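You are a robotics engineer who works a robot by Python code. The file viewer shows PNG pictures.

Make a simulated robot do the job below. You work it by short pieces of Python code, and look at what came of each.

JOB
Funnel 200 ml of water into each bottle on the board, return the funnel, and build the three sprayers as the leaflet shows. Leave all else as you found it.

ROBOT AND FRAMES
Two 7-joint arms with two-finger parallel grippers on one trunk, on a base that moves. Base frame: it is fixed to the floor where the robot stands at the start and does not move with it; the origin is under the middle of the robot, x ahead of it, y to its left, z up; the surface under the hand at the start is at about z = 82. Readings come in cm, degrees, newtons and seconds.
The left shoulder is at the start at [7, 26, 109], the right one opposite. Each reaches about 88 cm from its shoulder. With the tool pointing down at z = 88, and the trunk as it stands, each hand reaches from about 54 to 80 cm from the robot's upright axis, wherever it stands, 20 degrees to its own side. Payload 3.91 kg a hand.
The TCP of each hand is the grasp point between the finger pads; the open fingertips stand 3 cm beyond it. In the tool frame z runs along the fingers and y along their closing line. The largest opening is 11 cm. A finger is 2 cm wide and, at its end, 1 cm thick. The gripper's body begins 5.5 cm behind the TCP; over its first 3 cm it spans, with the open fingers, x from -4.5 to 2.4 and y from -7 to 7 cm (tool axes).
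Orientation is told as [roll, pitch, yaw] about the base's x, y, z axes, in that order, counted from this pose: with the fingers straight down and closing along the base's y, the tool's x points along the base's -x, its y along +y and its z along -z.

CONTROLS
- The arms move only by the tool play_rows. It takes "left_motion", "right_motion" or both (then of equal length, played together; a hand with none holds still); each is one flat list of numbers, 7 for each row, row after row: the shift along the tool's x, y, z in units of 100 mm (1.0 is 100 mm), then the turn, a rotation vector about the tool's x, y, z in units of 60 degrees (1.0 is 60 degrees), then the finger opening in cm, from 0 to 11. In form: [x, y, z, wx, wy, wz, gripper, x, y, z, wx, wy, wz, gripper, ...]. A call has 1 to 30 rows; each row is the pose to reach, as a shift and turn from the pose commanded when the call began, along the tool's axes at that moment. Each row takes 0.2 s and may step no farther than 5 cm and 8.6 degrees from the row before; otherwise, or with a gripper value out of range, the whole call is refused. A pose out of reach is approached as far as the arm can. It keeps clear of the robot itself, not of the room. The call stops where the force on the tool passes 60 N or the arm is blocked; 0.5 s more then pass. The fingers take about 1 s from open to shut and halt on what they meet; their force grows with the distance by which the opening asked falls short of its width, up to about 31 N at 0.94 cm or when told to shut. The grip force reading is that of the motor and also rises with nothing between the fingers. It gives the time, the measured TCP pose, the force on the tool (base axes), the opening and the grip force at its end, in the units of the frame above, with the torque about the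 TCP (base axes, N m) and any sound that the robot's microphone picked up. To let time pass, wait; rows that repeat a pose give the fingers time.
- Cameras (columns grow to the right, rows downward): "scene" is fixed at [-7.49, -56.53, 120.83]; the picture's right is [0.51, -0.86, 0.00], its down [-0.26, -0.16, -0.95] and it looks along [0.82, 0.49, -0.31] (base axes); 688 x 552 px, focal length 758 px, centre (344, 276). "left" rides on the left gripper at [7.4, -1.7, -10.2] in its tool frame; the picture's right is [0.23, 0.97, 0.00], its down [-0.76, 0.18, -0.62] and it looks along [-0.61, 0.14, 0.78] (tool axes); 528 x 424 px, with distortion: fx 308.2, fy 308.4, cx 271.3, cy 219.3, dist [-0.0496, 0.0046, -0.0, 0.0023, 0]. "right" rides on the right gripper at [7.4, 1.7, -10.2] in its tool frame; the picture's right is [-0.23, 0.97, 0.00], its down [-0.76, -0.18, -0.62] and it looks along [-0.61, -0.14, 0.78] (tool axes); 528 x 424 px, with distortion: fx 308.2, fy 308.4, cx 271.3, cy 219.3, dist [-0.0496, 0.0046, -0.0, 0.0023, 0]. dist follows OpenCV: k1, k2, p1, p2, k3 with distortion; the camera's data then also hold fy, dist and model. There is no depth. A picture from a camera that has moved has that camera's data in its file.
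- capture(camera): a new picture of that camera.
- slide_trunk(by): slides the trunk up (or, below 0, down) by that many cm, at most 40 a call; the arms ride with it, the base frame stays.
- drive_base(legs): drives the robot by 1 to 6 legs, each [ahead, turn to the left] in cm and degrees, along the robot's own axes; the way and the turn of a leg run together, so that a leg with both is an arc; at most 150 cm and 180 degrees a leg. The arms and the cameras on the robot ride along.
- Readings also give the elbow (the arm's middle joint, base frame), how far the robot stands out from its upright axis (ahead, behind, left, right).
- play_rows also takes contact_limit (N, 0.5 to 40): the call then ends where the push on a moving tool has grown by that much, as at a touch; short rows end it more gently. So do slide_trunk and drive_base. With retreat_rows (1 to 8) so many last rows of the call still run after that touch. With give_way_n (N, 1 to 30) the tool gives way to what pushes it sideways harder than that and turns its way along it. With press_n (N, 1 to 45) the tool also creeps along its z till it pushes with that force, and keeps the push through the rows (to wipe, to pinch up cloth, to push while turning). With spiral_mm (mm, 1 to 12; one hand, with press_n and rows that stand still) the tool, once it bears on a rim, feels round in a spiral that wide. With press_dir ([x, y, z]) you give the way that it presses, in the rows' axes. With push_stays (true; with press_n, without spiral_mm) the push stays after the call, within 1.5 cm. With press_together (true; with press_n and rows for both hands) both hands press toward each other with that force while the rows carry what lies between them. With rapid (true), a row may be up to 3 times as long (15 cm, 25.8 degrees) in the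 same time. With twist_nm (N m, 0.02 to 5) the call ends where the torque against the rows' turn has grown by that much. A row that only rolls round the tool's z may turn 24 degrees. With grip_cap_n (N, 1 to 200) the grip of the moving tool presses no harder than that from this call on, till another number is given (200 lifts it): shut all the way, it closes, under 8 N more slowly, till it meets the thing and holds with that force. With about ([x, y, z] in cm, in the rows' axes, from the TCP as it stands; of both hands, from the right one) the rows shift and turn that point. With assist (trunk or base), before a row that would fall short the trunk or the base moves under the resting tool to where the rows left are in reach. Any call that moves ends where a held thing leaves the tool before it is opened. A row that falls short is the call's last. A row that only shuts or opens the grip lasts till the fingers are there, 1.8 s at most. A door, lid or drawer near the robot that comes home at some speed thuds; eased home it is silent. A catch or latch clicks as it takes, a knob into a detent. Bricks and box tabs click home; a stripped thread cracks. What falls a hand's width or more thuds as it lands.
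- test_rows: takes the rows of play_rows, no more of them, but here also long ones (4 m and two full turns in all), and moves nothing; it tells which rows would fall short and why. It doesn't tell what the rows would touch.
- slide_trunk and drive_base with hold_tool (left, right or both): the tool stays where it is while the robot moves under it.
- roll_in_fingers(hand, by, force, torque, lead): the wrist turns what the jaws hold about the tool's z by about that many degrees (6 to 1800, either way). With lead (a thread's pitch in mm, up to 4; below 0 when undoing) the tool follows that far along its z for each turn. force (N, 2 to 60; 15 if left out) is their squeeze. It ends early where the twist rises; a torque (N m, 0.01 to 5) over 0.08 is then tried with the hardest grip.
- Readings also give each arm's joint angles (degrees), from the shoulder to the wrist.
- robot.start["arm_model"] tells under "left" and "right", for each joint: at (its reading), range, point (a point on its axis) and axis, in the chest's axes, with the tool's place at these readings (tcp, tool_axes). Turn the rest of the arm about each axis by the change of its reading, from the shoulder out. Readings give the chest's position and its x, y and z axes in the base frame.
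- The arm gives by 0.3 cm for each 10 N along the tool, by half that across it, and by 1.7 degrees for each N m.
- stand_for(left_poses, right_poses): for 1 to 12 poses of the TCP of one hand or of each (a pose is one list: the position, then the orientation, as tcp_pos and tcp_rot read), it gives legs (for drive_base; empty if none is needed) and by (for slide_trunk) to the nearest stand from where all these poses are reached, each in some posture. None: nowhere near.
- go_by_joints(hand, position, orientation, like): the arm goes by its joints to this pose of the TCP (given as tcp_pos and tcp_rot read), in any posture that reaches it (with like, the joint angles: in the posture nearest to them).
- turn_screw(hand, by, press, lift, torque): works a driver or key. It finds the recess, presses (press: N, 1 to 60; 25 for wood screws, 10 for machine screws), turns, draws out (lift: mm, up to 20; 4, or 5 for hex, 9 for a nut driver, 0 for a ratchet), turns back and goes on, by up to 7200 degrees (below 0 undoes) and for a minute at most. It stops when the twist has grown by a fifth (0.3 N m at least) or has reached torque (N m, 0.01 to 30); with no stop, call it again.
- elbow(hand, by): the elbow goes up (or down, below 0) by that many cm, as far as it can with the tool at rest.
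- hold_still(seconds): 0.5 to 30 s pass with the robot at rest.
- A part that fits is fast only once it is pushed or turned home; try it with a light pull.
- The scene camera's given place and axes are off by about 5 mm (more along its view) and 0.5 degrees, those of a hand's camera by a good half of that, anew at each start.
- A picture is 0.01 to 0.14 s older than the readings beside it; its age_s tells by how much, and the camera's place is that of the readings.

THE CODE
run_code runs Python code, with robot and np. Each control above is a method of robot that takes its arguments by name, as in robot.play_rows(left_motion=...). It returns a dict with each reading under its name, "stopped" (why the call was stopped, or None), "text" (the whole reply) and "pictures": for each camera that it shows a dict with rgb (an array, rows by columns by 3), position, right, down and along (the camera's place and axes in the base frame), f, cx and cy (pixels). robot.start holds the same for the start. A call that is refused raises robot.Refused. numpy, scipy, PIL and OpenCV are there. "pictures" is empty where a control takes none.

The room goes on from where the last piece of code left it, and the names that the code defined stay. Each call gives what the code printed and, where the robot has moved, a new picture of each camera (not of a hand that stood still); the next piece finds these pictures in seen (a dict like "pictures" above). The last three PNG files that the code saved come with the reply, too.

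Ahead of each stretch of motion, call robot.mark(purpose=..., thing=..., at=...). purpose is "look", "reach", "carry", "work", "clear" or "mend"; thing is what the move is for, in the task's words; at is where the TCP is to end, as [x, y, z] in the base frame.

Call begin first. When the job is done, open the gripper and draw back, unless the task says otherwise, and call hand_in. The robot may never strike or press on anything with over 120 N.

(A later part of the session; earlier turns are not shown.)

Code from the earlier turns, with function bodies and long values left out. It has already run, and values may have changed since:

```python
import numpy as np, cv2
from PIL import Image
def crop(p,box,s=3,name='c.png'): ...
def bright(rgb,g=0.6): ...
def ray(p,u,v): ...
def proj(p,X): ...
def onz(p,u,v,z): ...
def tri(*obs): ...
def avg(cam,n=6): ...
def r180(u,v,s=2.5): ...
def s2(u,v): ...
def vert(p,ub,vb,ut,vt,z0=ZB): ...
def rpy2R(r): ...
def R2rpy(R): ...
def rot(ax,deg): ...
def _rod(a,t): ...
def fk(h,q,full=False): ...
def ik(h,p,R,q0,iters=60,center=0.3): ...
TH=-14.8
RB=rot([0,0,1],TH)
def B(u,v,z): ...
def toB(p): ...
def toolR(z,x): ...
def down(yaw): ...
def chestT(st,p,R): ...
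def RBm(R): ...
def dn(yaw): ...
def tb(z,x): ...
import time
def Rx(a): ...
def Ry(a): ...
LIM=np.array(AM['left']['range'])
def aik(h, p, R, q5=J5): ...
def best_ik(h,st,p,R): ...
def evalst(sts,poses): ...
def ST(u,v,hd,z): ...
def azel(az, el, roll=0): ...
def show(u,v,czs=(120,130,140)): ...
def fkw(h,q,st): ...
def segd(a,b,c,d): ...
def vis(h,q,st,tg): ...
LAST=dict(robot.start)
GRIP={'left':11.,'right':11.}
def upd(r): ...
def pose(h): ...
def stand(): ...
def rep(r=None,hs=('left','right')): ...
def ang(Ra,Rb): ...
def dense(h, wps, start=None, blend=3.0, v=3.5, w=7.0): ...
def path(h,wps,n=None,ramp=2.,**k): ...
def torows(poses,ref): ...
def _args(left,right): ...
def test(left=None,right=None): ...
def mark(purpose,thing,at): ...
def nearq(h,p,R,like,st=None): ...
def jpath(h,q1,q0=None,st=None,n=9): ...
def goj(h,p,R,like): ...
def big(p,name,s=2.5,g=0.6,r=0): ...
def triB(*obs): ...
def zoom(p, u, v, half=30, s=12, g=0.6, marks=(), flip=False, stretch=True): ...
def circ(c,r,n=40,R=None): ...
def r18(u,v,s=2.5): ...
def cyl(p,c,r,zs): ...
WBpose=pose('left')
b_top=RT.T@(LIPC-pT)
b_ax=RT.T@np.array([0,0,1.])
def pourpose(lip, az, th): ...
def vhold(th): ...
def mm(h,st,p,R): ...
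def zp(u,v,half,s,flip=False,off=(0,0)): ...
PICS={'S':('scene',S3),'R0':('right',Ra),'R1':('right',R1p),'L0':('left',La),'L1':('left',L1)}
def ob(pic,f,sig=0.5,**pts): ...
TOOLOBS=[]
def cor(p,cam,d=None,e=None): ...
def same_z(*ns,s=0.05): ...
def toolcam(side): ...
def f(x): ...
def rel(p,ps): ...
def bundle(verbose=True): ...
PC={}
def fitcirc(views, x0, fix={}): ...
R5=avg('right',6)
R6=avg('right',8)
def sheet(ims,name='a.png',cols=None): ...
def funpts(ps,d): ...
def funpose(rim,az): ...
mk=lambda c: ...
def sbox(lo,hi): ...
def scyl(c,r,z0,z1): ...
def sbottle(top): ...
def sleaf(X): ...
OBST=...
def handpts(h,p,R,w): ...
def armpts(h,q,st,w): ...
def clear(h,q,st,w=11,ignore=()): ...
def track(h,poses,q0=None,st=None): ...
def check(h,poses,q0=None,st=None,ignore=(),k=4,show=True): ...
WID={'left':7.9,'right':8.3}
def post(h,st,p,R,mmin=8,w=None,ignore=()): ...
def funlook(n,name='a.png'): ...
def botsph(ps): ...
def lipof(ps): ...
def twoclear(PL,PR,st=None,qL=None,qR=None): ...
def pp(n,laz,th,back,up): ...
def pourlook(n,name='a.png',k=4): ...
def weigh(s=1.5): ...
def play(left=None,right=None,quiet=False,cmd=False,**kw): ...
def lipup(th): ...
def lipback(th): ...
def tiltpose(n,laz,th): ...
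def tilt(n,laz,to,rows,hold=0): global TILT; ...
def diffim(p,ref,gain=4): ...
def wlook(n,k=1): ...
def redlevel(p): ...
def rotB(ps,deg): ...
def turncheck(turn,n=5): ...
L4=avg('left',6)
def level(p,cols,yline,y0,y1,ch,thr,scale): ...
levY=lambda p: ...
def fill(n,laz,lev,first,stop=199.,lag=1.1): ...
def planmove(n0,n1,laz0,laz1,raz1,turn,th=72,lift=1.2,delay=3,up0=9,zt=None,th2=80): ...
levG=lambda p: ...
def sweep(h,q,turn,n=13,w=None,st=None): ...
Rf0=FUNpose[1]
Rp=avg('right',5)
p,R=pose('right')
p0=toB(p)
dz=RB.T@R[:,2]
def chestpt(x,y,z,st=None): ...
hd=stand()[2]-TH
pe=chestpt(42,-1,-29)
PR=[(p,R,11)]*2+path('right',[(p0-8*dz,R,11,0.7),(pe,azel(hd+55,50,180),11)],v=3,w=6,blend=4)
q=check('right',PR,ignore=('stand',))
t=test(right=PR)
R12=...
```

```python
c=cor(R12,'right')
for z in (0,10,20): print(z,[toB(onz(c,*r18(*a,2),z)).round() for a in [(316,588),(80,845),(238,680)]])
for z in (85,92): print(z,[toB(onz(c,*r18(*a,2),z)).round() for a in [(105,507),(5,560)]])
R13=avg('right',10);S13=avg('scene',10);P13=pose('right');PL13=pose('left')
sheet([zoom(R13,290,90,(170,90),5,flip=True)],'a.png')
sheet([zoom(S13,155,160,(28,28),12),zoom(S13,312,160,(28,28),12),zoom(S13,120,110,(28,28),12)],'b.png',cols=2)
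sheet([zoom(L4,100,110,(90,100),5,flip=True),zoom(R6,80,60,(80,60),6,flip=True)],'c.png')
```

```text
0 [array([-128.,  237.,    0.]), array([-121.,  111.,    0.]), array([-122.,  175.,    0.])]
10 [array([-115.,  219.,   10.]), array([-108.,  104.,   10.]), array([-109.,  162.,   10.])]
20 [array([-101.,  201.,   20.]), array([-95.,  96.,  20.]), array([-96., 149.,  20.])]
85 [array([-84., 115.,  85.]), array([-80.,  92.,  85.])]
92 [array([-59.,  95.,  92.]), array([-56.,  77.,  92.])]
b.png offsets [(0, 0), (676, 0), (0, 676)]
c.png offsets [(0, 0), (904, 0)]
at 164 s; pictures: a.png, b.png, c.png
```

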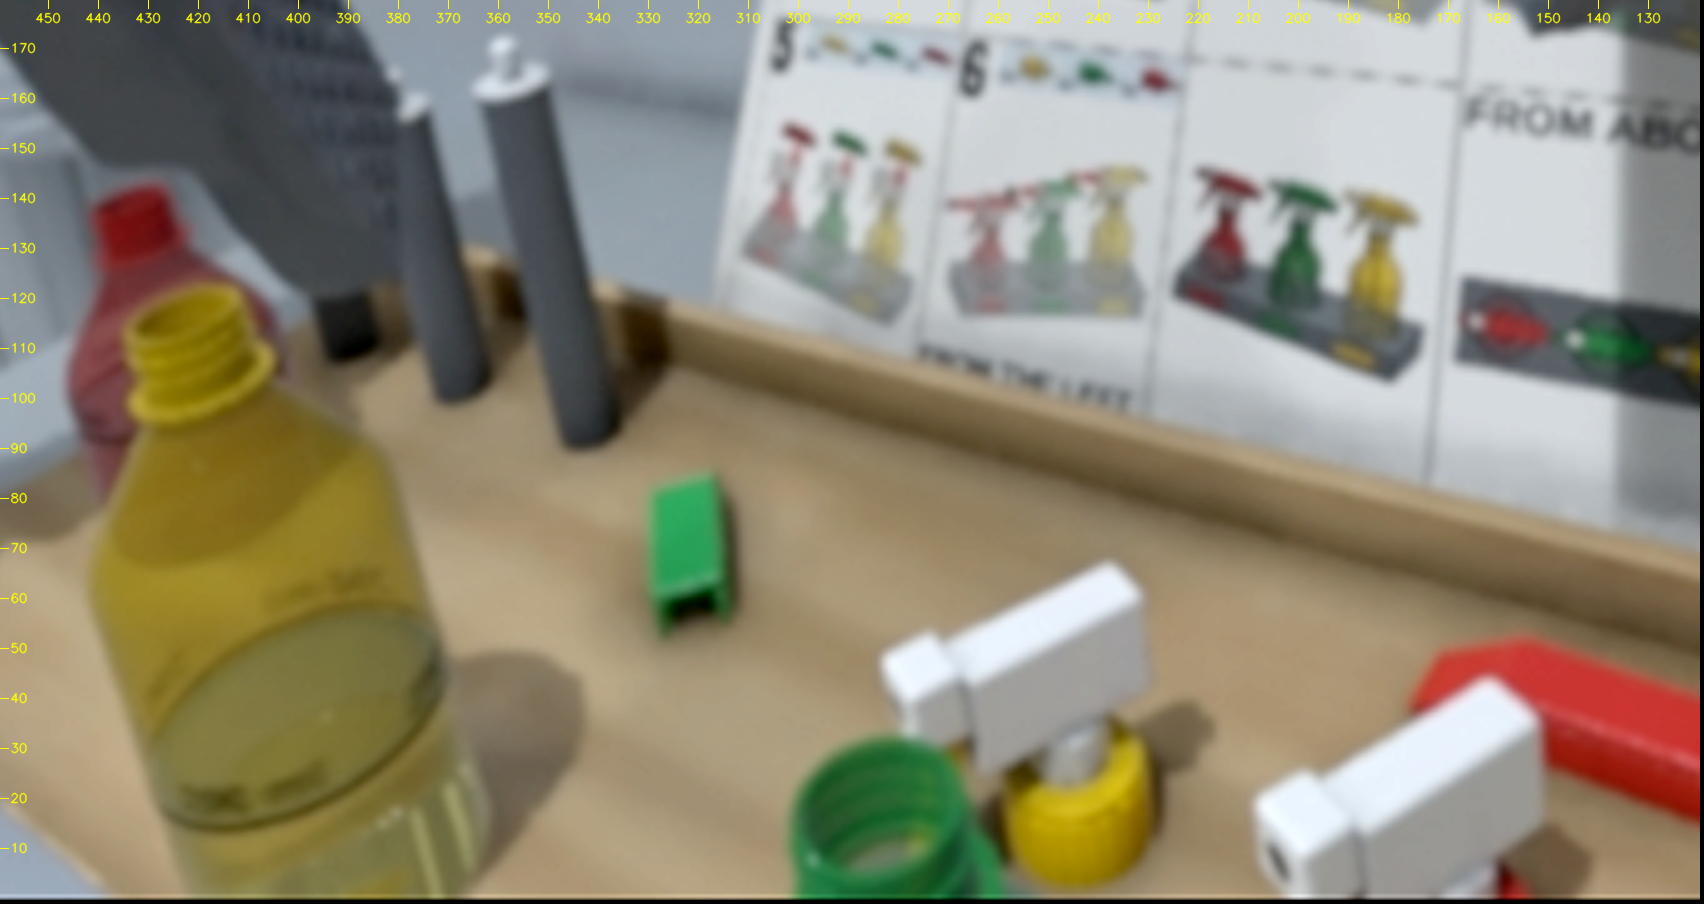

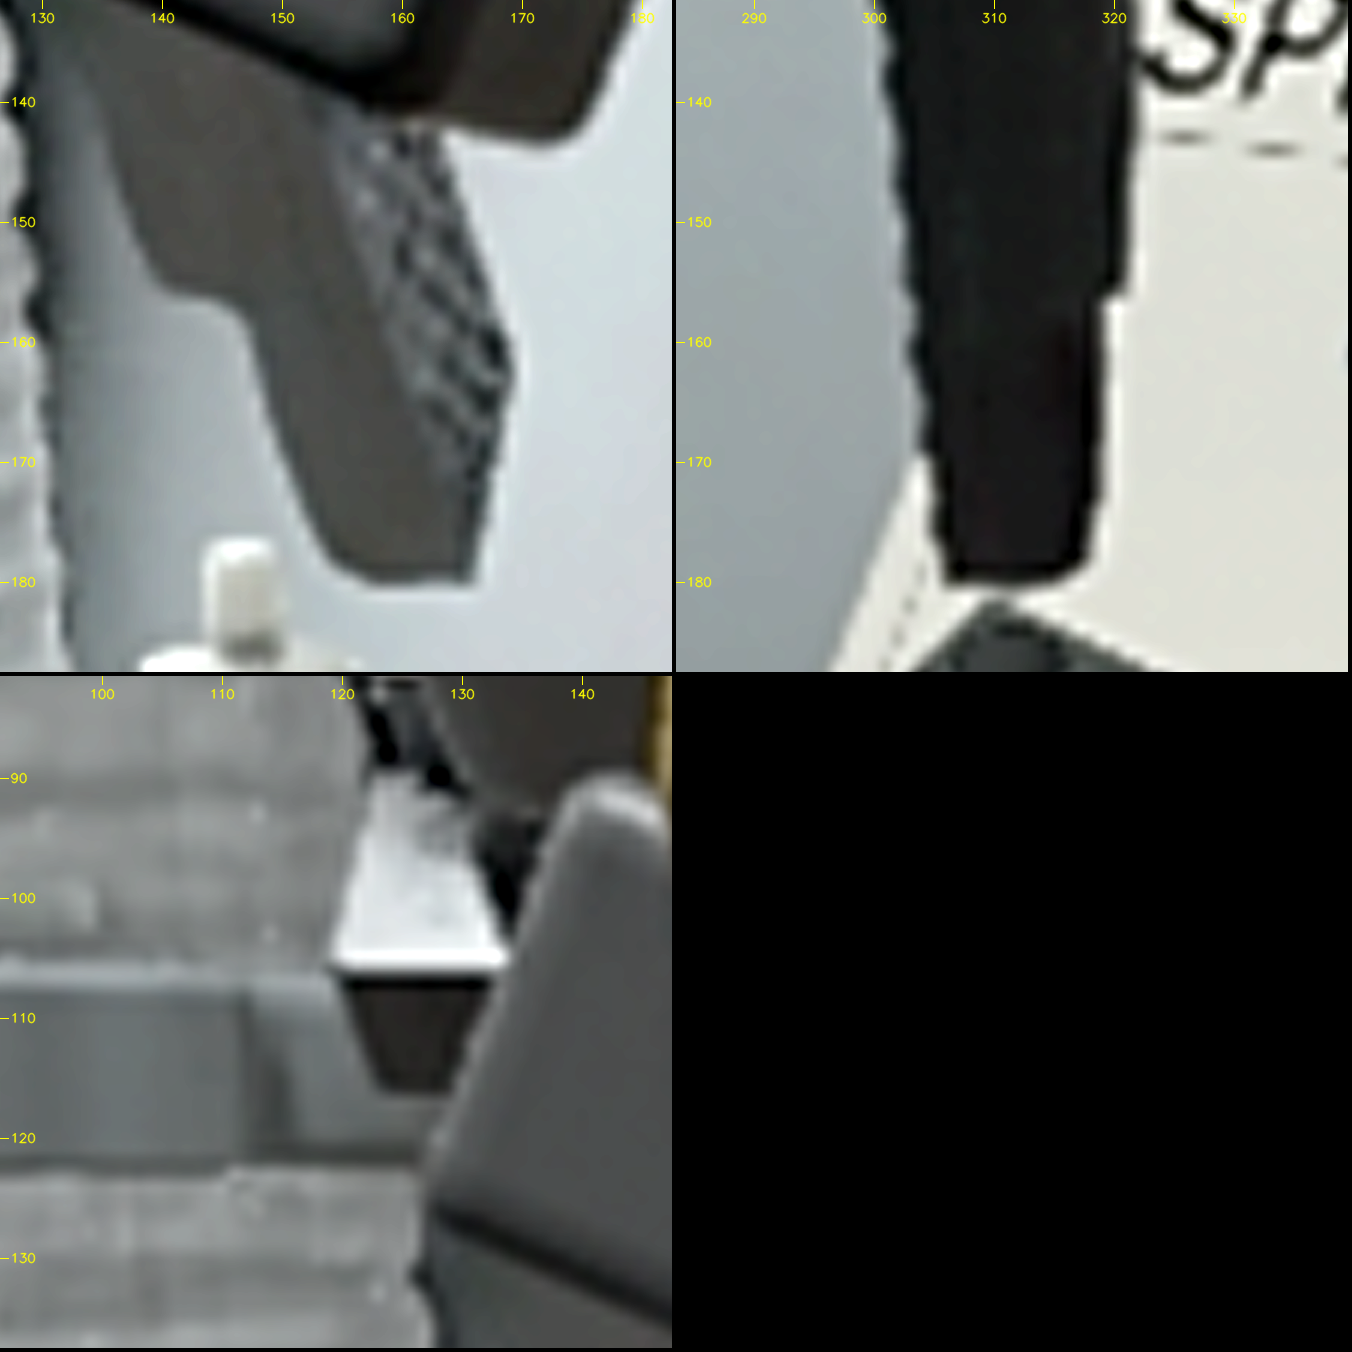

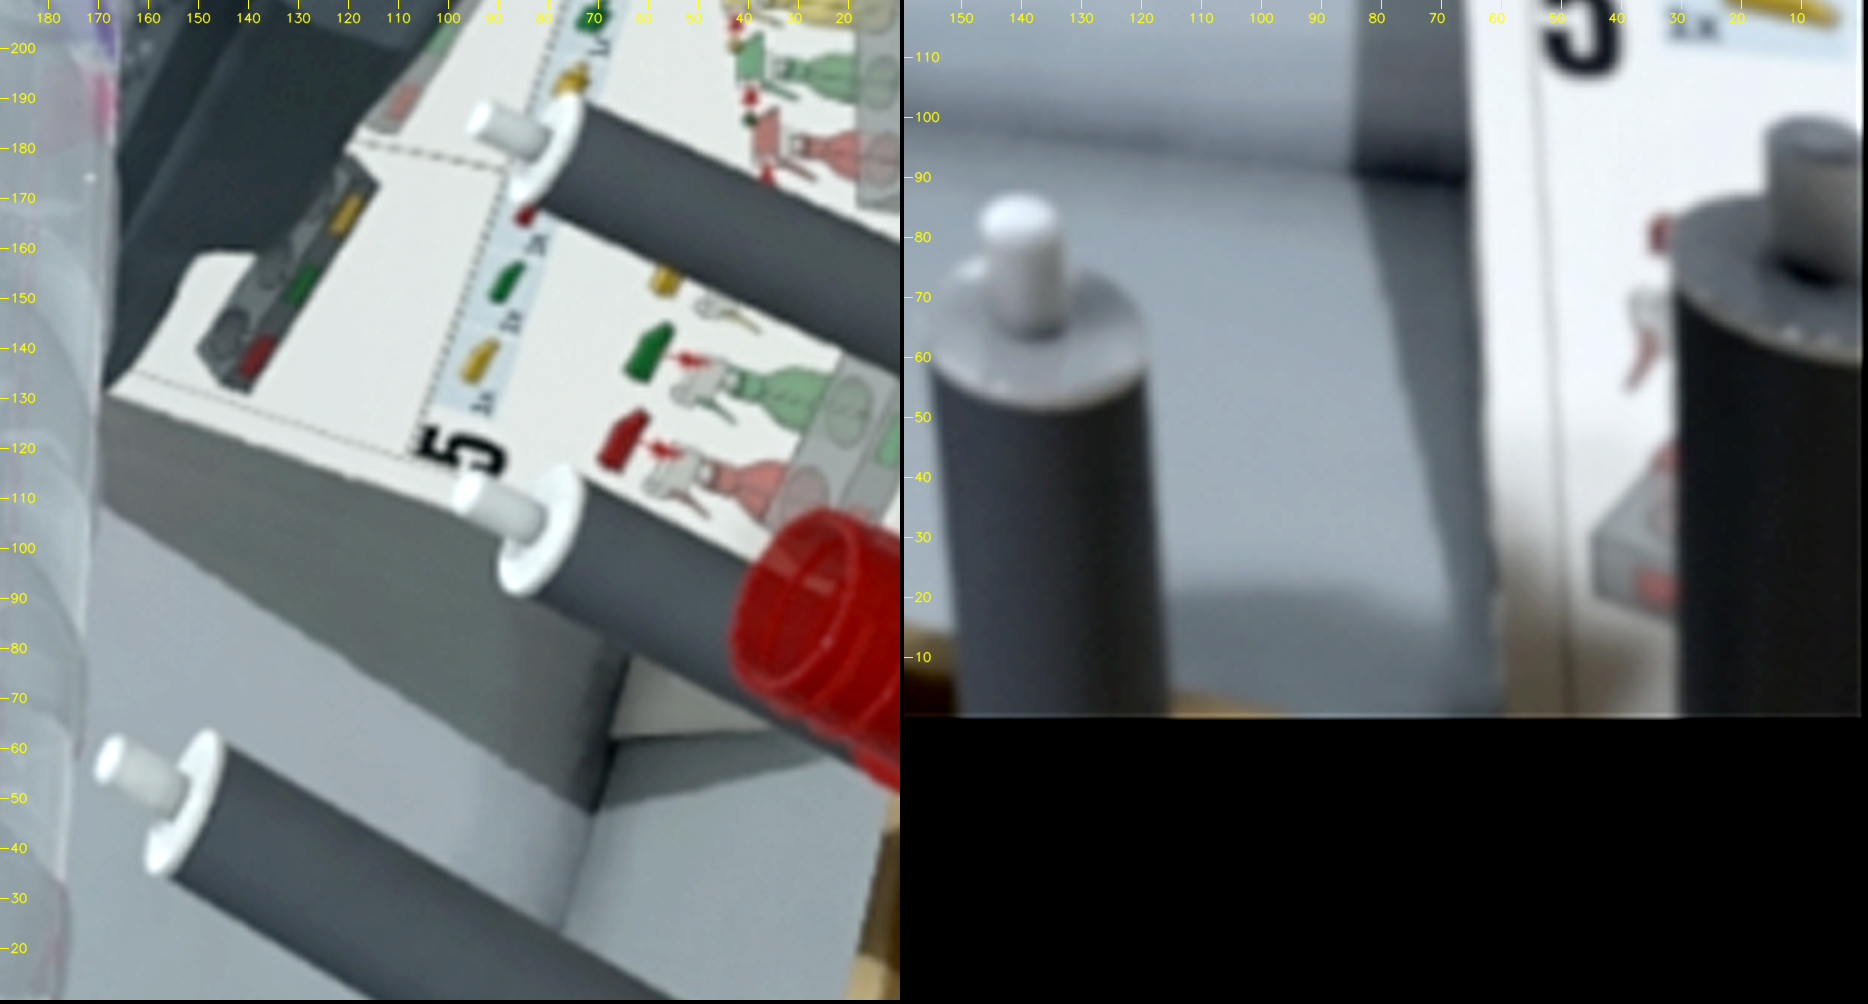

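```python
PICS.update(R13=('right',R13),L4=('left',L4),R6=('right',R6))
ob('R13',zp(290,90,(170,90),5,True),0.7,neckY=(186,312),neckG=(879,806),neckR=(129,199),nub3=(503,44),disc3=(511,81),hhR=(1276,862))
ob('L4',zp(100,110,(90,100),5,True),0.5,nub1=(110,758),nub2=(467,491),nub3=(480,120),disc1=(185,800),disc2=(540,528),disc3=(546,148),neckR=(795,603))
ob('R6',zp(80,60,(80,60),6,True,(904,0)),0.6,nub2=(1021,216),disc2=(1036,329),nub3=(1812,137))
for tp,uv in (((0.985,5.52,3),(166.0,180.3)),((-0.985,5.52,3),(169.4,162.5)),((0.985,-5.52,3),(305.9,180.3))):
    TOOLOBS.append(('scene',S13,P13[0]+P13[1]@np.array(tp),np.array(uv),1.6))
bundle()
# bottle height in the hand, from the scene picture
cs=cor(S13,'scene');u,v=proj(cs,B(*(toB(PL13[0])-[0,0,13])))
Image.fromarray(zoom(S13,u,v-40,(60,70),6,marks=[proj(cs,circ(toB(PL13[0]+PL13[1]@(b_top-b_ax*28.5)),3.6))])).save('a.png')
```

```text
scene [-0.23 -0.06 -0.65  0.36 -0.25  0.36] +- [0.14 0.14 0.2  0.1  0.1  0.15]
left [-0.08  0.03  0.41 -0.12  0.18  0.01] +- [0.05 0.05 0.05 0.15 0.15 0.13]
right [ 0.26  0.29 -0.08 -0.12  0.39 -0.19] +- [0.04 0.04 0.05 0.1  0.1  0.09]
rms px 0.33 worst [('R2', 'tabC', [0.4, 1.8]), ('R2', 'rkFR', [-1.1, 0.2]), ('R1', 'rkBL', [1.0, -0.4]), ('L1', 'neckR', [-0.2, -0.9]), ('R2', 'rkFL', [0.9, 0.3])] tool [[0.4, 0.2], [0.2, 0.7], [-0.1, 0.1], [-0.8, -0.6], [0.2, -0.1], [0.5, 0.3], [-0.0, -0.5], [-1.0, 0.3], [-0.4, -0.6], [0.4, -0.2], [0.6, -1.2], [-1.5, 0.3]]
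disc1 [ 62.8   42.77 100.23]; disc2 [62.83 35.31 96.18]; disc3 [62.84 27.86 98.18]; hhG [ 52.54 -13.51  89.73]; hhR [52.52 -4.29 89.74]; hhY [52.5   4.85 89.73]; holeG [35.82 28.73 87.82]; holeR [35.83 40.21 87.82]; holeY [35.79 17.27 87.84]; leaf [ 86.4   30.34 108.42]; neckG [44.08 -2.47 98.3 ]; neckR [53.66 38.   96.45]; neckY [ 46.11  19.03 100.4 ]; nozG [ 34.03 -13.04  86.74]; nozR [33.97  2.92 86.77]; nozY [34.01 -5.07 86.77]; nub1 [ 62.82  42.78 101.59]; nub2 [62.84 35.35 97.6 ]; nub3 [62.89 27.91 99.55]; rkBL [40.87 45.75 87.81]; rkBR [41.03 11.83 87.82]; rkFL [30.66 45.55 87.79]; rkFR [30.8  11.81 87.79]; tabC [26.92 62.51 81.71]; wbtop [ 76.93  52.54 111.51]
at 164 s; pictures: a.png
```

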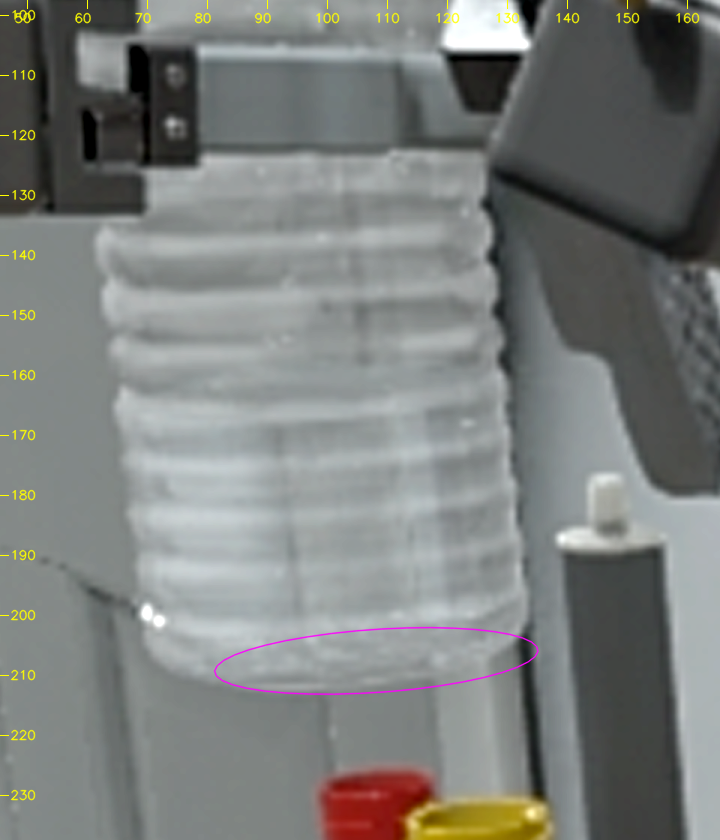

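```python
J5q=np.radians(np.arange(-84,84.1,3))
def mbest(st,p,Rs,h='left'):
    b=(-1,None)
    for k,R in Rs:
        q,mg=aik(h,*chestT(st,B(*p),R),J5q)
        if len(q) and mg.max()>b[0]: b=(mg.max(),k)
    return b
def fam(el,azs): return [(a,azel(a,el,180)) for a in azs]
AZ=range(-90,61,15)
T1=[('bG',(44,-2.5,99),fam(65,AZ)),('bY',(46,19,101),fam(65,AZ)),('bR',(53.6,38,97),fam(65,AZ)),('hG',(35.8,28.7,102),fam(65,AZ)),('hY',(35.8,17.2,104),fam(65,AZ)),('hR',(35.8,40.2,100),fam(65,AZ)),
 ('t1',(62.8,42.8,102),fam(40,AZ)),('t1up',(62.8,42.8,120),fam(40,AZ)),('t3up',(62.8,28,118),fam(40,AZ)),('tY',(35.8,17.2,120),fam(40,AZ)),('tYd',(35.8,17.2,103),fam(40,AZ))]
for cz in (128,135,142):
  print('cz',cz,' '.join('%9s'%t[0] for t in T1))
  for hd in (-30,-20,-10,0,10):
    st=ST(0,0,hd,cz);print('%6d'%hd,' '.join('%9s'%('%.0f/%s'%mbest(st,p,Rs)) for n,p,Rs in T1))
```

```text
cz 128        bG        bY        bR        hG        hY        hR        t1      t1up      t3up        tY       tYd
   -30     15/60     3/-90    38/-90   -1/None   -1/None    15/-90    45/-90    33/-75    39/-90   -1/None   -1/None
   -20     15/15     9/-90    41/-90   -1/None   -1/None    14/-90    53/-60    41/-60    43/-75   -1/None   -1/None
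   -10    24/-90    16/-90    33/-60     1/-90   -1/None    16/-90    52/-45    44/-45    39/-60   -1/None     1/-90
     0    33/-90    25/-90    36/-45     8/-90      4/60    20/-90    51/-45    39/-45    43/-60      4/60     8/-90
    10    25/-90    35/-90    36/-45    16/-90     12/60    27/-90    54/-30    42/-45    45/-60    12/-90    16/-90
cz 135        bG        bY        bR        hG        hY        hR        t1      t1up      t3up        tY       tYd
   -30     13/60     9/-90    44/-90     2/-90   -1/None    21/-90    50/-75    39/-90    44/-90   -1/None     2/-90
   -20    20/-90    14/-90    39/-75     3/-90   -1/None    20/-90    58/-60    45/-60    42/-75   -1/None     4/-90
   -10    30/-90    22/-90    42/-60     7/-90     0/-90    21/-90    58/-45    42/-45    42/-75   -1/None     8/-90
     0    35/-90    30/-90    42/-30    13/-90      8/60    26/-90    57/-45    45/-30    46/-60      3/60    15/-90
    10    25/-75    36/-90    39/-45    21/-90    17/-90    30/-90    58/-15    46/-30    48/-45    11/-90    23/-90
cz 142        bG        bY        bR        hG        hY        hR        t1      t1up      t3up        tY       tYd
   -30    21/-90    18/-90    51/-90    10/-90   -1/None    28/-90    59/-75    44/-90    49/-90   -1/None    12/-90
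   -20    29/-90    23/-90    51/-75    11/-90     2/-90    27/-90    66/-60    50/-60    45/-75   -1/None    14/-90
   -10    37/-90    30/-90    48/-60    15/-90      8/60    30/-90    66/-45    48/-45    45/-75   -1/None    18/-90
     0    35/-75    37/-90    48/-30    21/-90    15/-90    34/-90    64/-30    48/-30    50/-60     6/-90    24/-90
    10    25/-75    39/-75    45/-30    29/-90    24/-90    36/-75    64/-15    51/-30    51/-45    14/-90    32/-90
at 164 s; pictures: none, as the robot has not moved
```

```python
fa=zp(190,120,(120,110),8,True);cR=PC['R1']
for n,a,b,z in [('headY',(688,548),(793,400),90.4),('headR',(1035,556),(1118,405),90.4),('headG',(1375,565),(1441,415),90.4),('shY',(730,1228),(530,1003),85),('shG',(268,506),(108,367),85),('shR',(1155,350),(908,345),85)]:
    A_=toB(onz(cR,*fa(*a),z));B_=toB(onz(cR,*fa(*b),z if n[0]=='h' else 84));d=A_-B_;print(n,'front',A_,'back',B_,'az %.1f len %.1f'%(np.degrees(np.arctan2(d[1],d[0])),np.hypot(*d[:2])))
def vz(xaz): return azel(xaz+180,90,180)   # tool down, camera side toward board azimuth xaz
def V2(a): return [(a,vz(a)),(a+180,vz(a+180))]
T2=[('bG',(44,-2.5,99),fam(70,(-90,-60,-30,0))),('bR',(53.6,38,97),fam(70,(-90,-60,-30,0))),('hY',(35.8,17.2,104),fam(70,(-90,-60,-30,0))),('hR',(35.8,40.2,100),fam(70,(-90,-60,-30,0))),
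 ('t1up',(62.8,42.8,119),fam(35,(-30,0,30))),('t3up',(62.8,28,117),fam(35,(-30,0,30))),('tY',(35.8,17.2,120),fam(35,(-90,-60,-30))),
 ('hdG',(56,-16,90),fam(60,(-34,))),('hdY',(56,2,90),fam(60,(-34,))),('plY',(35.8,17.2,107),fam(60,(-90,))),('plR',(35.8,40.2,103),fam(60,(-90,))),
 ('shR',(63.4,-7,86.5),V2(90)),('shY',(39,5,86.5),V2(50)),('spY',(35.8,17.2,109),V2(90)),('spR',(35.8,40.2,105),V2(90)),
 ('nG',(34,-13,87.5),fam(45,(-90,-45,0))),('nR',(34,3,87.5),fam(45,(-90,-45,0))),('iY',(35.8,24,107),fam(45,(-90,))),('iR',(35.8,47,103),fam(45,(-90,)))]
res=[]
t0=time.time()
for su in (-2,4,10):
  for sv in (2,10,18,26):
    for hd in (-30,-15,0,15):
      for cz in (132,142):
        c_,s_=np.cos(np.radians(hd)),np.sin(np.radians(hd));u=su-7*c_+26*s_;v=sv-7*s_-26*c_
        if u>-1: continue
        st=ST(u,v,hd,cz);ms=[mbest(st,p,Rs)[0] for n,p,Rs in T2];res.append((np.minimum(ms,20).sum()+5*min(ms),round(u),round(v),hd,cz,ms))
res.sort(key=lambda a:-a[0]);print(time.time()-t0);print(' '*18,' '.join('%4s'%t[0] for t in T2))
for r in res[:14]: print('%4d%4d%4d%5d '%r[1:5],' '.join('%4.0f'%m for m in r[5]))
```

```text
headY front [53.    5.06 90.4 ] back [57.75  1.83 90.4 ] az 145.7 len 5.7
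headR front [53.04 -4.32 90.4 ] back [57.86 -7.37 90.4 ] az 147.7 len 5.7
headG front [ 53.01 -13.58  90.4 ] back [ 57.79 -16.57  90.4 ] az 148.1 len 5.6
shY front [36.99  4.24 85.  ] back [42.76  9.05 84.  ] az -140.2 len 7.5
shG front [56.88 16.67 85.  ] back [62.17 21.96 84.  ] az -135.0 len 7.5
shR front [ 63.23 -10.81  85.  ] back [63.83 -3.31 84.  ] az -94.5 len 7.5
5.827866077423096
                     bG   bR   hY   hR t1up t3up   tY  hdG  hdY  plY  plR  shR  shY  spY  spR   nG   nR   iY   iR
  -9 -21 -15  132    31   36   24   43   49   45   34   42   48   27   42   31   27   15   35   32   37   43   13
 -15 -17 -30  132    30   52   24   39   44   47   28   45   50   27   39   31   30   15   39   32   36   33   11
  -9 -17 -30  142    30   55   23   47   45   42   25   56   53   25   44   39   40   10   36   42   45   40   17
  -3 -21 -15  142    30   52   23   51   52   55   29   54   53   25   51   34   36   10   42   42   47   44   17
 -15  -9 -30  132    32   50   16   36   47   48   23   42   48   18   35   30   27    9   35   34   33   33   37
  -9 -13 -15  132    32   35   16   42   51   48   23   42   46   18   42   26   26    9   33   34   33   33   37
  -3 -24   0  132    31   35   24   45   48   48   34   42   46   27   18   23   26   15   31   32   37   33    8
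  -3 -16   0  132    32   34   16   38   45   50   23   34   45   18   27   15   24    9   30   34   33   30    7
  -3 -21 -15  132    19   38   14   40   50   51   25   42   39   18   40   27   24    4   39   23   29   37   23
  -3 -13 -15  142    31   51   15   50   54   45   16   47   53   16   49   27   32    4   33   44   43   31   36
  -9 -17 -30  132    19   49   14   35   42   37   21   42   39   18   36   27   24    4   37   23   27   26   14
  -9  -9 -30  142    31   59   15   44   41   44   16   51   53   16   42   34   36    4   33   44   43   32   12
 -21  -9 -30  132    33   36   28   42   51   52   34   45   48   30   41   -1   27   22   37   44   43   42   31
 -21  -9 -30  142    41   50   36   53   55   62   37   45   57   36   52   -1   36   27   43   61   60   50   27
at 164 s; pictures: none, as the robot has not moved
```

```python
for u,v,hd,cz in [(-9,-21,-15,132),(-9,-21,-15,137),(-9,-21,-15,142),(-9,-19,-15,137),(-8,-20,-10,137),(-10,-18,-20,137),(-11,-18,-20,135),(-11,-19,-20,140),(-12,-16,-22,138)]:
    st=ST(u,v,hd,cz);print('%4d%4d%4d%5d '%(u,v,hd,cz),' '.join('%4.0f'%mbest(st,p,Rs)[0] for n,p,Rs in T2))
pw_=toB(WBpose[0]);Rw=rot([0,0,1],1)@WBpose[1]
PL=path('left',[((58,51.5,111),azel(-8,5,180),0),((pw_[0],pw_[1],108.5),Rw,0)],v=2.6,ramp=2.5,blend=5)
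q=check('left',PL);twoclear(PL,[(*pose('right'),11)])
st=stand();c=clear('left',q,(st[0],st[1],st[2],st[3]-13.5),7.9);print(sorted([(round(v,1),k) for k,v in c.items()])[:4])
track('right',[(*pose('right'),11)]);q2=track('right',[(*pose('right'),11)],st=(st[0],st[1],st[2],st[3]-13.5))[0];print(q2,toB(fkw('right',q2,(st[0],st[1],st[2],st[3]-13.5))[2][3]))
test(PL)
```

```text
-9 -21 -15  132    30   36   23   43   51   45   33   42   48   26   42   31   27   14   35   31   36   42   14
  -9 -21 -15  137    35   42   27   48   54   54   34   48   54   29   42   30   30   16   39   40   44   47   -1
  -9 -21 -15  142    39   48   31   53   60   63   36   53   57   33   27   -1   36   19   43   49   53   51   -1
  -9 -19 -15  137    35   42   25   47   54   54   31   48   54   27   46   28   30   14   39   40   43   44   21
  -8 -20 -10  137    35   42   24   49   54   54   33   46   51   28   23   20   30   16   37   42   45   45   18
 -10 -18 -20  137    33   45   23   47   51   55   30   48   54   25   46   33   31   12   38   39   42   43   23
 -11 -18 -20  135    33   40   23   45   52   55   31   45   52   26   45   32   30   13   36   36   40   43   22
 -11 -19 -20  140    37   48   29   51   54   59   34   51   57   31   51   13   34   17   42   45   49   47   -1
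 -12 -16 -22  138    36   45   25   48   51   55   30   48   54   27   47   21   33   14   39   42   45   43   26
 check left 14 rows margin 29 jump 7 end q [ 28.  53. -38.  50.  10.  20.  65.] elbow [ 31.  50. 122.] | body/tube1 6.3@9, cam/tube1 6.4@10, finger/tube1 8.0@7, finger/wall 8.2@13
 pair: water/botR 0.9@0, water/tube1 1.3@2, water/tube2 4.7@0, water/wall 7.8@13, water/rail 9.1@9, water/tube3 9.9@0
[(np.float64(3.4), ('cam', 'rail')), (np.float64(3.8), ('cam', 'table')), (np.float64(4.6), ('cam', 'board')), (np.float64(5.1), ('body', 'tube1'))]
[105.72  19.64 -94.63 137.19 -60.5  -24.99 150.6 ] [ 35.07 -43.01 138.5 ]
test(14 rows): every row is in reach
at 164 s; pictures: scene
```

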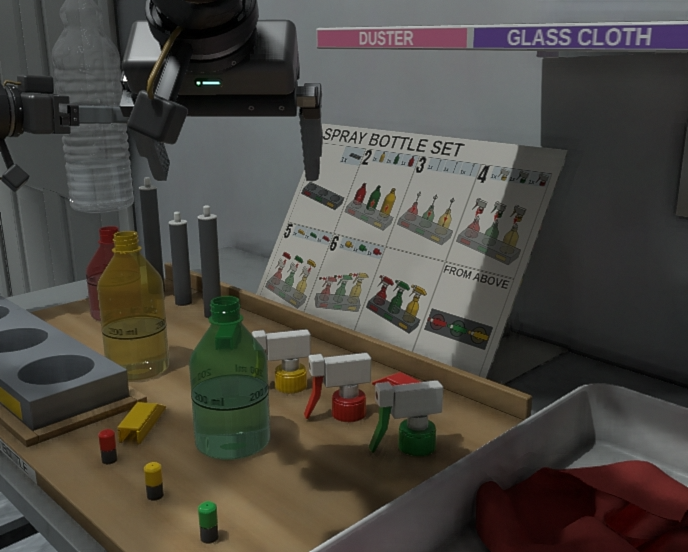

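```python
PL=path('left',[((54.5,53,112),azel(-6,5,180),0),((pw_[0],pw_[1],108.5),Rw,0)],v=2.6,ramp=2.5,blend=5)
q=check('left',PL);twoclear(PL,[(*pose('right'),11)])
mark('carry','water bottle back to its place',pw_)
play(left=PL)
r=robot.slide_trunk(by=-10.5,hold_tool='right');rep(r);print('elbow',toB(LAST['right_elbow']))
PL=path('left',[(pw_+[0,0,-0.5],Rw,0)],v=0.5);check('left',PL);test(PL)
```

```text
check left 16 rows margin 29 jump 7 end q [ 29.  53. -39.  50.  11.  20.  66.] elbow [ 31.  51. 122.] | cam/tube1 6.5@13, body/tube1 6.6@11, finger/wall 8.2@15, w6/tube1 8.3@15
 pair: water/botR 1.0@0, water/tube1 2.2@1, water/tube2 4.9@0, water/wall 7.8@15, water/rail 9.5@11, water/tube3 10.0@0
t 168.8 stopped: None
  > left joints allow a turn about the tool's z of: [300.0, -350.0]
  > stops so far: 1
  left P [ 77.29  52.17 108.56] z [ 0.98 -0.19 -0.09] x [-0.09  0.02 -1.  ] F [-0.7 -0.2 -2.9] T [ 0.01  0.   -0.02] w 7.84 21.5 q [ 27.  53. -34.  51.   8.  20.  62.]
  stand [  0.14   0.16 142.3 ] hd -10.7
t 171.1 stopped: None
  > stops so far: 1
  left P [77.16 52.1  98.09] z [ 0.98 -0.18 -0.09] x [-0.09  0.02 -1.  ] F [-0.9  0.6 -2.8] T [-0.07  0.01  0.03] w 7.84 21.8 q [ 28.  53. -37.  51.   9.  20.  64.]
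  right P [ 41.25  -8.6  113.2 ] z [ 0.46  0.45 -0.77] x [-0.55 -0.53 -0.64] F [-0.1 -0.3 -0.3] T [-0.03  0.01 -0.02] w 11.02 0.1 q [101.  19. -96. 137. -61. -30. 148.]
  stand [  0.11   0.18 131.66] hd -10.7
elbow [ 35.7  -42.98 138.59]
 check left 10 rows margin 38 jump 2 end q [ 30.  48. -37.  40.  10.  26.  61.] elbow [ 32.  48. 110.] | cam/table 3.3@9, cam/rail 3.3@9, cam/board 4.2@9, body/tube1 4.8@0
test(10 rows): every row is in reach
at 171 s; pictures: scene, left
```

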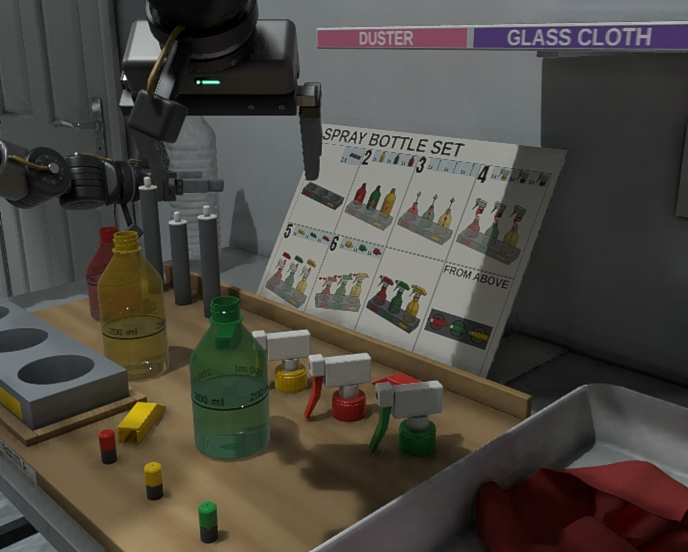

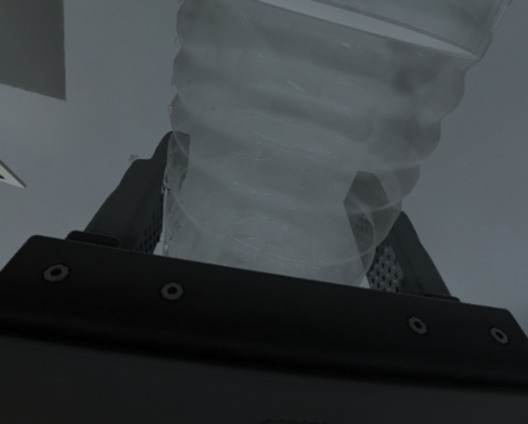

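```python
r=play(left=PL,contact_limit=4)
```

```text
t 173.6 stopped: stopped in row 10 (left hand): the force on the tool changed by as much as was asked; the commanded pose now lies on the row's line, as far along as the tool got
  > left joints allow a turn about the tool's z of: [290.0, -190.0]
  > stops so far: 1
  > stopped in row 10 (left hand): the force on the tool changed by as much as was asked; the commanded pose now lies on the row's line, as far along as the tool got
  left P [77.39 52.3  94.89] z [ 0.98 -0.19 -0.09] x [-0.09  0.02 -1.  ] F [ 0.   0.3 -2.5] T [-0.   -0.06  0.01] w 7.84 21.8 q [ 30.  49. -37.  41.  10.  26.  62.]
  stand [  0.08   0.18 131.66] hd -10.7
at 174 s; pictures: scene, left
```

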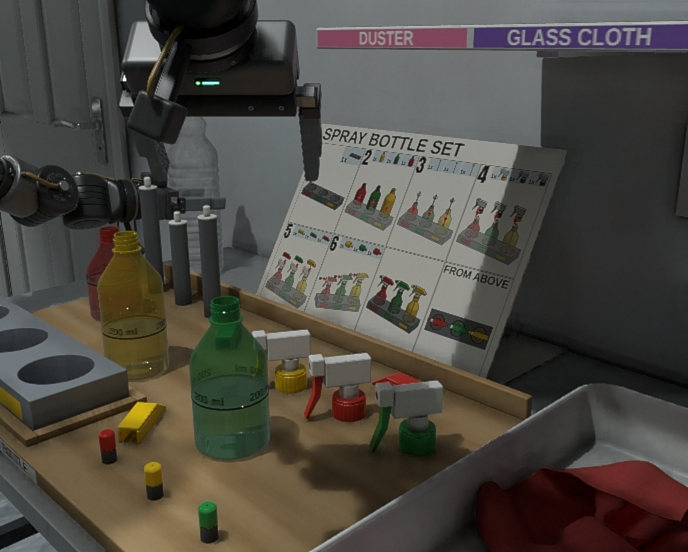

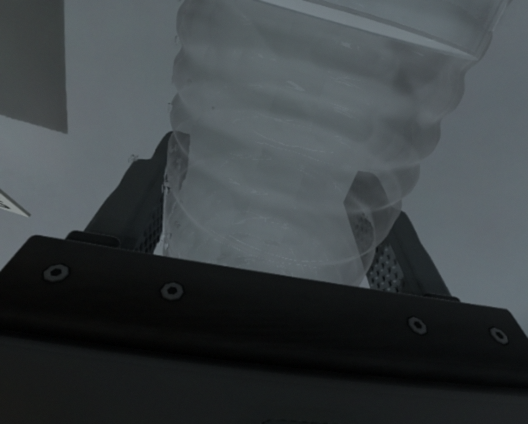

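```python
fS=zp(140,380,(140,160),6);fa=zp(190,120,(120,110),8,True);fb=zp(400,130,(128,110),7,True);f2=zp(190,140,(150,135),6,True);fR0=zp(180,165,(175,100),5,True)
A=lambda f,L:[np.array(f(*a)) for a in L]
print('holeY',fitcirc([(PC['S'],A(fS,[(104,928),(250,987),(400,972),(566,865),(420,809),(250,833)])),(PC['R0'],A(fR0,[(130,610),(300,772),(470,612),(305,455),(180,497),(420,725)])),(PC['R2'],A(f2,[(1089,1115),(1180,1019),(1323,1165),(1232,1263)]))],[35.8,17.2,87.8,3.8]))
print('lineG',fitcirc([(PC['S'],A(fS,[(1152,1068),(1250,1130),(1350,1139),(1500,1118),(1609,1040),(1420,932),(1300,945),(1540,948)]))],[44.08,-2.47,89,3.55],{0:44.08}))
print('baseG',fitcirc([(PC['S'],A(fS,[(1172,1310),(1230,1408),(1380,1439),(1520,1415),(1617,1320)]))],[44.08,-2.47,83.7,3.5],{0:44.08,1:-2.47}))
print('floorY',fitcirc([(PC['R0'],A(fR0,[(172,640),(215,560),(330,520),(420,552)]))],[35.8,17.27,84.5,3.8],{0:35.8,1:17.27,3:3.8}))
print('neckG',fitcirc([(PC['S'],A(fS,[(1267,492),(1350,456),(1436,480),(1350,514)]))],[44.08,-2.47,98.3,1.25],{0:44.08,1:-2.47}),'flange',fitcirc([(PC['S'],A(fS,[(1254,602),(1350,630),(1463,585)]))],[44.08,-2.47,96.3,1.5],{0:44.08,1:-2.47}))
STA=ST(-10,-18,-20,136)
WID['left']=5
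for n,p in (('bG',(44,-2.5,99.7)),('hY',(35.8,17.2,106)),('bR',(53.6,38,98))):
  for xa in (90,180):
    print(n,xa);post('left',STA,B(*p),vz(xa),mmin=14,ignore=('botG','botY','botR'))
```

```text
holeY (array([35.89, 17.27, 87.87,  3.83]), array([-0.4,  0.3, -0.2,  0.4,  0.3,  0.2,  0.6,  0.3, -0.1,  0.1, -1. , -0.6,  0.3, -0.4,  0.3,  0.5]))
lineG (array([44.08, -2.52, 89.23,  3.64]), array([ 0.2, -0.1, -0. , -0.4,  0.3, -0. , -0.1, -0.2]))
baseG (array([44.08, -2.47, 84.12,  3.63]), array([-0.7,  0.7, -0.3, -1. ,  0.9]))
floorY (array([35.8 , 17.27, 84.56,  3.8 ]), array([ 3.3,  0.6, -1.1, -2. ]))
neckG (array([44.08, -2.47, 98.33,  1.28]), array([ 0.3, -0.2, -0.2, -0.3])) flange (array([44.08, -2.47, 96.59,  1.59]), array([ 0.4, -0.1, -0.4]))
bG 90
   [ 101.   43. -130.  113.  -56.   -5.   85.] m17 elbow [ 41.  17. 139.] shelf 3.8 ('w5', 'shelf') 3.8
   [  90.   47. -112.  112.  -70.   -8.   83.] m14 elbow [ 40.  19. 135.] shelf 3.4 ('w5', 'shelf') 3.4
bG 180
hY 90
hY 180
bR 90
   [  86.   69. -121.   49.  -62.   20.    6.] m22 elbow [ 32.  31. 133.] shelf 32.9 ('body', 'tube1') 2.7
   [  77.   69. -102.   45.  -70.   13.   -1.] m14 elbow [ 32.  31. 132.] shelf 33.7 ('body', 'tube1') 2.7
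   [ 93.  43. 133.  54.  53.  26.  95.] m14 elbow [ 40.  21. 135.] shelf 23.9 ('body', 'tube1') 2.7
bR 180
   [  86.   69. -121.   49.  -62.   20.   96.] m22 elbow [ 32.  31. 133.] shelf 32.9 ('body', 'tube1') 3.9
   [  77.   69. -102.   45.  -70.   13.   89.] m14 elbow [ 32.  31. 132.] shelf 33.7 ('body', 'tube1') 3.9
at 174 s; pictures: none, as the robot has not moved
```

```python
for n,p in (('bG',(44,-2.0,99.7)),('hG',(35.8,29,100.5)),('hY',(35.8,17.7,106)),('bR',(53.6,38.5,98))):
  for az in (-90,-60):
    print(n,az);post('left',STA,B(*p),azel(az,68,180),mmin=20,ignore=('botG','botY','botR'))
```

```text
bG -90
   [  88.   62. -114.  113.  -46.   -2.   66.] m31 elbow [ 35.  27. 134.] shelf 6.7 ('w6', 'shelf') 6.7
   [ 75.  64. -95. 113. -55.  -4.  64.] m29 elbow [ 34.  28. 131.] shelf 6.7 ('w6', 'shelf') 6.7
   [ 63.  63. -77. 112. -64.  -6.  62.] m20 elbow [ 33.  29. 128.] shelf 6.6 ('w6', 'shelf') 6.6
bG -60
   [  95.   61. -126.  121.  -38.  -18.   99.] m21 elbow [ 36.  27. 136.] shelf 9.3 ('finger', 'headY') 7.9
   [  83.   64. -108.  120.  -48.  -19.   98.] m24 elbow [ 35.  28. 133.] shelf 9.3 ('finger', 'headY') 7.9
   [ 70.  65. -90. 120. -56. -20.  96.] m24 elbow [ 33.  29. 130.] shelf 9.2 ('finger', 'headY') 7.9
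   [ 57.  64. -72. 120. -64. -21.  95.] m20 elbow [ 32.  29. 126.] shelf 9.2 ('finger', 'headY') 7.9
hG -90
   [  97.  102. -117.  100.  -64.   16.   18.] m20 elbow [ 14.  41. 134.] shelf 35.4 ('finger', 'rack') 9.6
   [  78.  101. -104.  101.  -56.   18.   20.] m28 elbow [ 14.  41. 136.] shelf 35.4 ('finger', 'rack') 9.6
   [ 59. 101. -91. 101. -50.  20.  22.] m34 elbow [ 15.  41. 138.] shelf 35.4 ('finger', 'rack') 9.6
   [ 40. 101. -77. 102. -44.  22.  24.] m40 elbow [ 16.  40. 140.] shelf 35.4 ('finger', 'rack') 9.6
   [ 22. 103. -65. 102. -36.  23.  27.] m42 elbow [ 18.  40. 142.] shelf 35.4 ('finger', 'rack') 9.6
   [  3. 106. -54. 103. -26.  24.  30.] m41 elbow [ 19.  38. 144.] shelf 35.4 ('finger', 'rack') 9.6
   [-15. 110. -47. 104. -12.  26.  35.] m37 elbow [ 22.  36. 146.] shelf 35.4 ('finger', 'rack') 9.6
   [-46. 123. -47. 103.  24.  25.  48.] m20 elbow [ 31.  30. 148.] shelf 35.4 ('finger', 'rack') 9.6
   [-32. 117. -45. 104.   6.  26.  42.] m30 elbow [ 27.  33. 148.] shelf 35.4 ('finger', 'rack') 9.6
   [115.  47. 127. 101.  52.  20.  58.] m20 elbow [ 37.  24. 144.] shelf 32.0 ('finger', 'rack') 9.6
hG -60
   [ 111.  112. -123.  107.  -64.    4.   45.] m20 elbow [  8.  41. 130.] shelf 37.9 ('finger', 'rack') 9.6
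   [  92.  108. -115.  108.  -52.    7.   48.] m32 elbow [  9.  42. 134.] shelf 37.9 ('finger', 'rack') 9.6
   [  73.  106. -105.  109.  -42.    9.   51.] m35 elbow [ 11.  42. 138.] shelf 37.9 ('finger', 'rack') 9.6
   [ 55. 106. -93. 109. -34.  10.  53.] m35 elbow [ 13.  41. 140.] shelf 37.9 ('finger', 'rack') 9.6
   [ 36. 106. -82. 110. -26.  11.  56.] m34 elbow [ 14.  40. 142.] shelf 37.9 ('finger', 'rack') 9.6
   [ 17. 107. -71. 110. -16.  12.  59.] m34 elbow [ 17.  39. 144.] shelf 37.9 ('finger', 'rack') 9.6
   [ -1. 110. -62. 110.  -6.  13.  62.] m34 elbow [ 19.  38. 146.] shelf 37.9 ('finger', 'rack') 9.6
   [-19. 114. -56. 110.   7.  13.  66.] m33 elbow [ 23.  35. 148.] shelf 37.9 ('finger', 'rack') 9.6
   [-37. 120. -53. 110.  24.  12.  71.] m27 elbow [ 28.  32. 148.] shelf 37.9 ('finger', 'rack') 9.6
   [114.  48. 124. 108.  58.   6.  80.] m23 elbow [ 36.  24. 144.] shelf 32.1 ('finger', 'rack') 9.6
   [150.  62. 127. 110.  18.  12.  69.] m20 elbow [ 26.  33. 148.] shelf 37.9 ('finger', 'rack') 9.6
   [129.  54. 127. 109.  40.   9.  75.] m20 elbow [ 32.  28. 147.] shelf 37.9 ('finger', 'rack') 9.6
hY -90
   [ 83.  98. -96. 122. -64.  10.  44.] m20 elbow [ 16.  40. 136.] shelf 23.9 ('finger', 'rack') 15.1
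   [ 64.  98. -80. 122. -60.  11.  44.] m22 elbow [ 17.  40. 137.] shelf 23.9 ('finger', 'rack') 15.1
   [ 45.  99. -65. 122. -55.  11.  45.] m22 elbow [ 17.  40. 139.] shelf 23.9 ('finger', 'rack') 15.1
   [ 26. 101. -51. 122. -49.  12.  45.] m22 elbow [ 18.  39. 141.] shelf 23.9 ('finger', 'rack') 15.1
   [  7. 105. -39. 122. -40.  13.  47.] m22 elbow [ 19.  38. 144.] shelf 23.9 ('finger', 'rack') 15.1
   [-25. 124. -36. 123.  -5.  14.  51.] m21 elbow [ 26.  31. 153.] shelf 23.9 ('finger', 'rack') 15.1
   [-11. 114. -34. 123. -24.  14.  49.] m21 elbow [ 22.  36. 149.] shelf 23.9 ('finger', 'rack') 15.1
   [122.  32. 127. 122.  49.  12.  58.] m20 elbow [ 38.  15. 151.] shelf 23.9 ('finger', 'rack') 15.1
hY -60
bR -90
bR -60
   [  84.   76. -124.   49.  -42.   42.   39.] m23 elbow [ 29.  34. 133.] shelf 39.0 ('body', 'tube1') 3.1
   [  73.   75. -106.   45.  -52.   39.   30.] m32 elbow [ 29.  34. 132.] shelf 38.6 ('body', 'tube1') 3.1
   [ 64.  73. -87.  37. -64.  34.  19.] m20 elbow [ 29.  33. 130.] shelf 37.5 ('body', 'tube1') 3.1
at 174 s; pictures: none, as the robot has not moved
```

```python
def T(az,el): return azel(az,el,180)
seq=[((44,0,108),T(-75,68)),((44,-2,99.7),T(-75,68)),((44,-2,105),T(-75,68)),((36,10,105),T(-75,68)),((35.8,29,105),T(-75,68)),((35.8,29,100.5),T(-75,68)),((37,29,108),T(-75,68)),
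 ((46,19.5,101.7),T(-75,68)),((46,19.5,107),T(-75,68)),((35.8,17.7,107),T(-85,68)),((35.8,17.7,102.5),T(-85,68)),((38,20,110),T(-75,68)),((53,38,104),T(-40,60)),((53.4,38.2,98),T(-40,60)),((53.4,38.2,103),T(-40,60)),((35.6,40.4,103),T(-60,60)),((35.6,40.4,99),T(-60,60)),((40,40,108),T(-30,45)),
 ((61,43,102),T(-10,35)),((61,43,119),T(-10,35)),((35,19,120),T(-60,35)),((35,19,103),T(-60,35)),((35,21,110),T(-60,35)),((61,28,100),T(-10,35)),((61,28,115),T(-10,35)),((35,30,116),T(-50,35)),((35,30,101),T(-50,35)),((38,25,112),T(-50,45)),
 ((48,-5,102),T(-33,60)),((55.5,-16,90),T(-33,60)),((55.5,-16,97),T(-33,60)),((44,5,110),T(-60,60)),((35.8,18,111),T(-90,60)),((35.8,18,107),T(-90,60)),((35.8,20,113),T(-90,60)),((48,2,102),T(-33,60)),((55.5,2,90),T(-33,60)),((48,10,108),T(-60,60)),((35.8,41,110),T(-90,60)),((35.8,41,103),T(-90,60)),((35.8,40,114),T(-90,60)),
 ((42,5,112),T(-90,55)),((34,-12,88),T(-90,45))]
def simseq(st,seq,like):
    q0,m=nearq('left',seq[0][0],seq[0][1],like,st);P=[];start=(B(*seq[0][0]),seq[0][1])
    for p,R in seq[1:]:
        P+=path('left',[(p,R,5)],start=start,v=4,w=8,ramp=0.01);start=(B(*p),R)
    Q=track('left',P,q0,st);bad=sum(q is None for q in Q);Qv=np.array([q for q in Q if q is not None]);mg=np.minimum(Qv-LIM[:,0],LIM[:,1]-Qv).min(1)
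    sh=min((OBST['shelf'](a[0])-a[1]).min() for a in (armpts('left',q,st,5) for q in Qv))
    print('bad',bad,'min margin %.0f'%mg.min(),'at',toB(P[mg.argmin()][0]).round(),'jump %.0f'%np.abs(np.diff(Qv,axis=0)).max(),'j1',Qv[:,0].min().round(),Qv[:,0].max().round(),'j2max',Qv[:,1].max().round(),'shelf %.1f'%sh,'end',Qv[-1].round())
GRIP['left']=5
for a in [(-10,-18,-20,136),(-10,-18,-20,142),(-9,-19,-15,140),(-8,-20,-10,138),(-12,-14,-15,140),(-10,-14,-10,140),(-12,-10,-15,140)]:
    print(a,end=' ');simseq(ST(*a),seq,[75,60,-100,115,-50,-10,80])
GRIP['left']=0
```

```text
(-10, -18, -20, 136) bad 0 min margin 8 at [ 36.  20. 113.] jump 18 j1 23.0 115.0 j2max 129.0 shelf -0.9 end [ 23.  54. -60. 109. -33. -11.  40.]
(-10, -18, -20, 142) bad 0 min margin 14 at [ 35.  30. 101.] jump 91 j1 -19.0 77.0 j2max 120.0 shelf -0.9 end [ 25.  50. -70.  98. -24.  -5.  34.]
(-9, -19, -15, 140) bad 0 min margin 2 at [ 36.  41. 110.] jump 29 j1 19.0 80.0 j2max 117.0 shelf -0.8 end [ 21.  46. -57. 100. -38.  -9.  31.]
(-8, -20, -10, 138) bad 0 min margin 0 at [ 36.  41. 110.] jump 142 j1 -64.0 141.0 j2max 128.0 shelf -0.4 end [ 18.  39. -43. 101. -54. -13.  29.]
(-12, -14, -15, 140) bad 0 min margin 0 at [ 36.  40. 114.] jump 81 j1 -3.0 109.0 j2max 115.0 shelf -0.1 end [ 32.  41. -68.  94. -34.  -8.  36.]
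(-10, -14, -10, 140) bad 0 min margin 0 at [ 36.  40. 114.] jump 26 j1 55.0 113.0 j2max 108.0 shelf -0.3 end [  58.   35. -115.   95.   -8.   -4.   53.]
(-12, -10, -15, 140) bad 0 min margin 3 at [ 36.  40. 114.] jump 80 j1 -13.0 88.0 j2max 111.0 shelf -0.4 end [ 45.  37. -90.  93. -22.  -8.  46.]
at 174 s; pictures: none, as the robot has not moved
```

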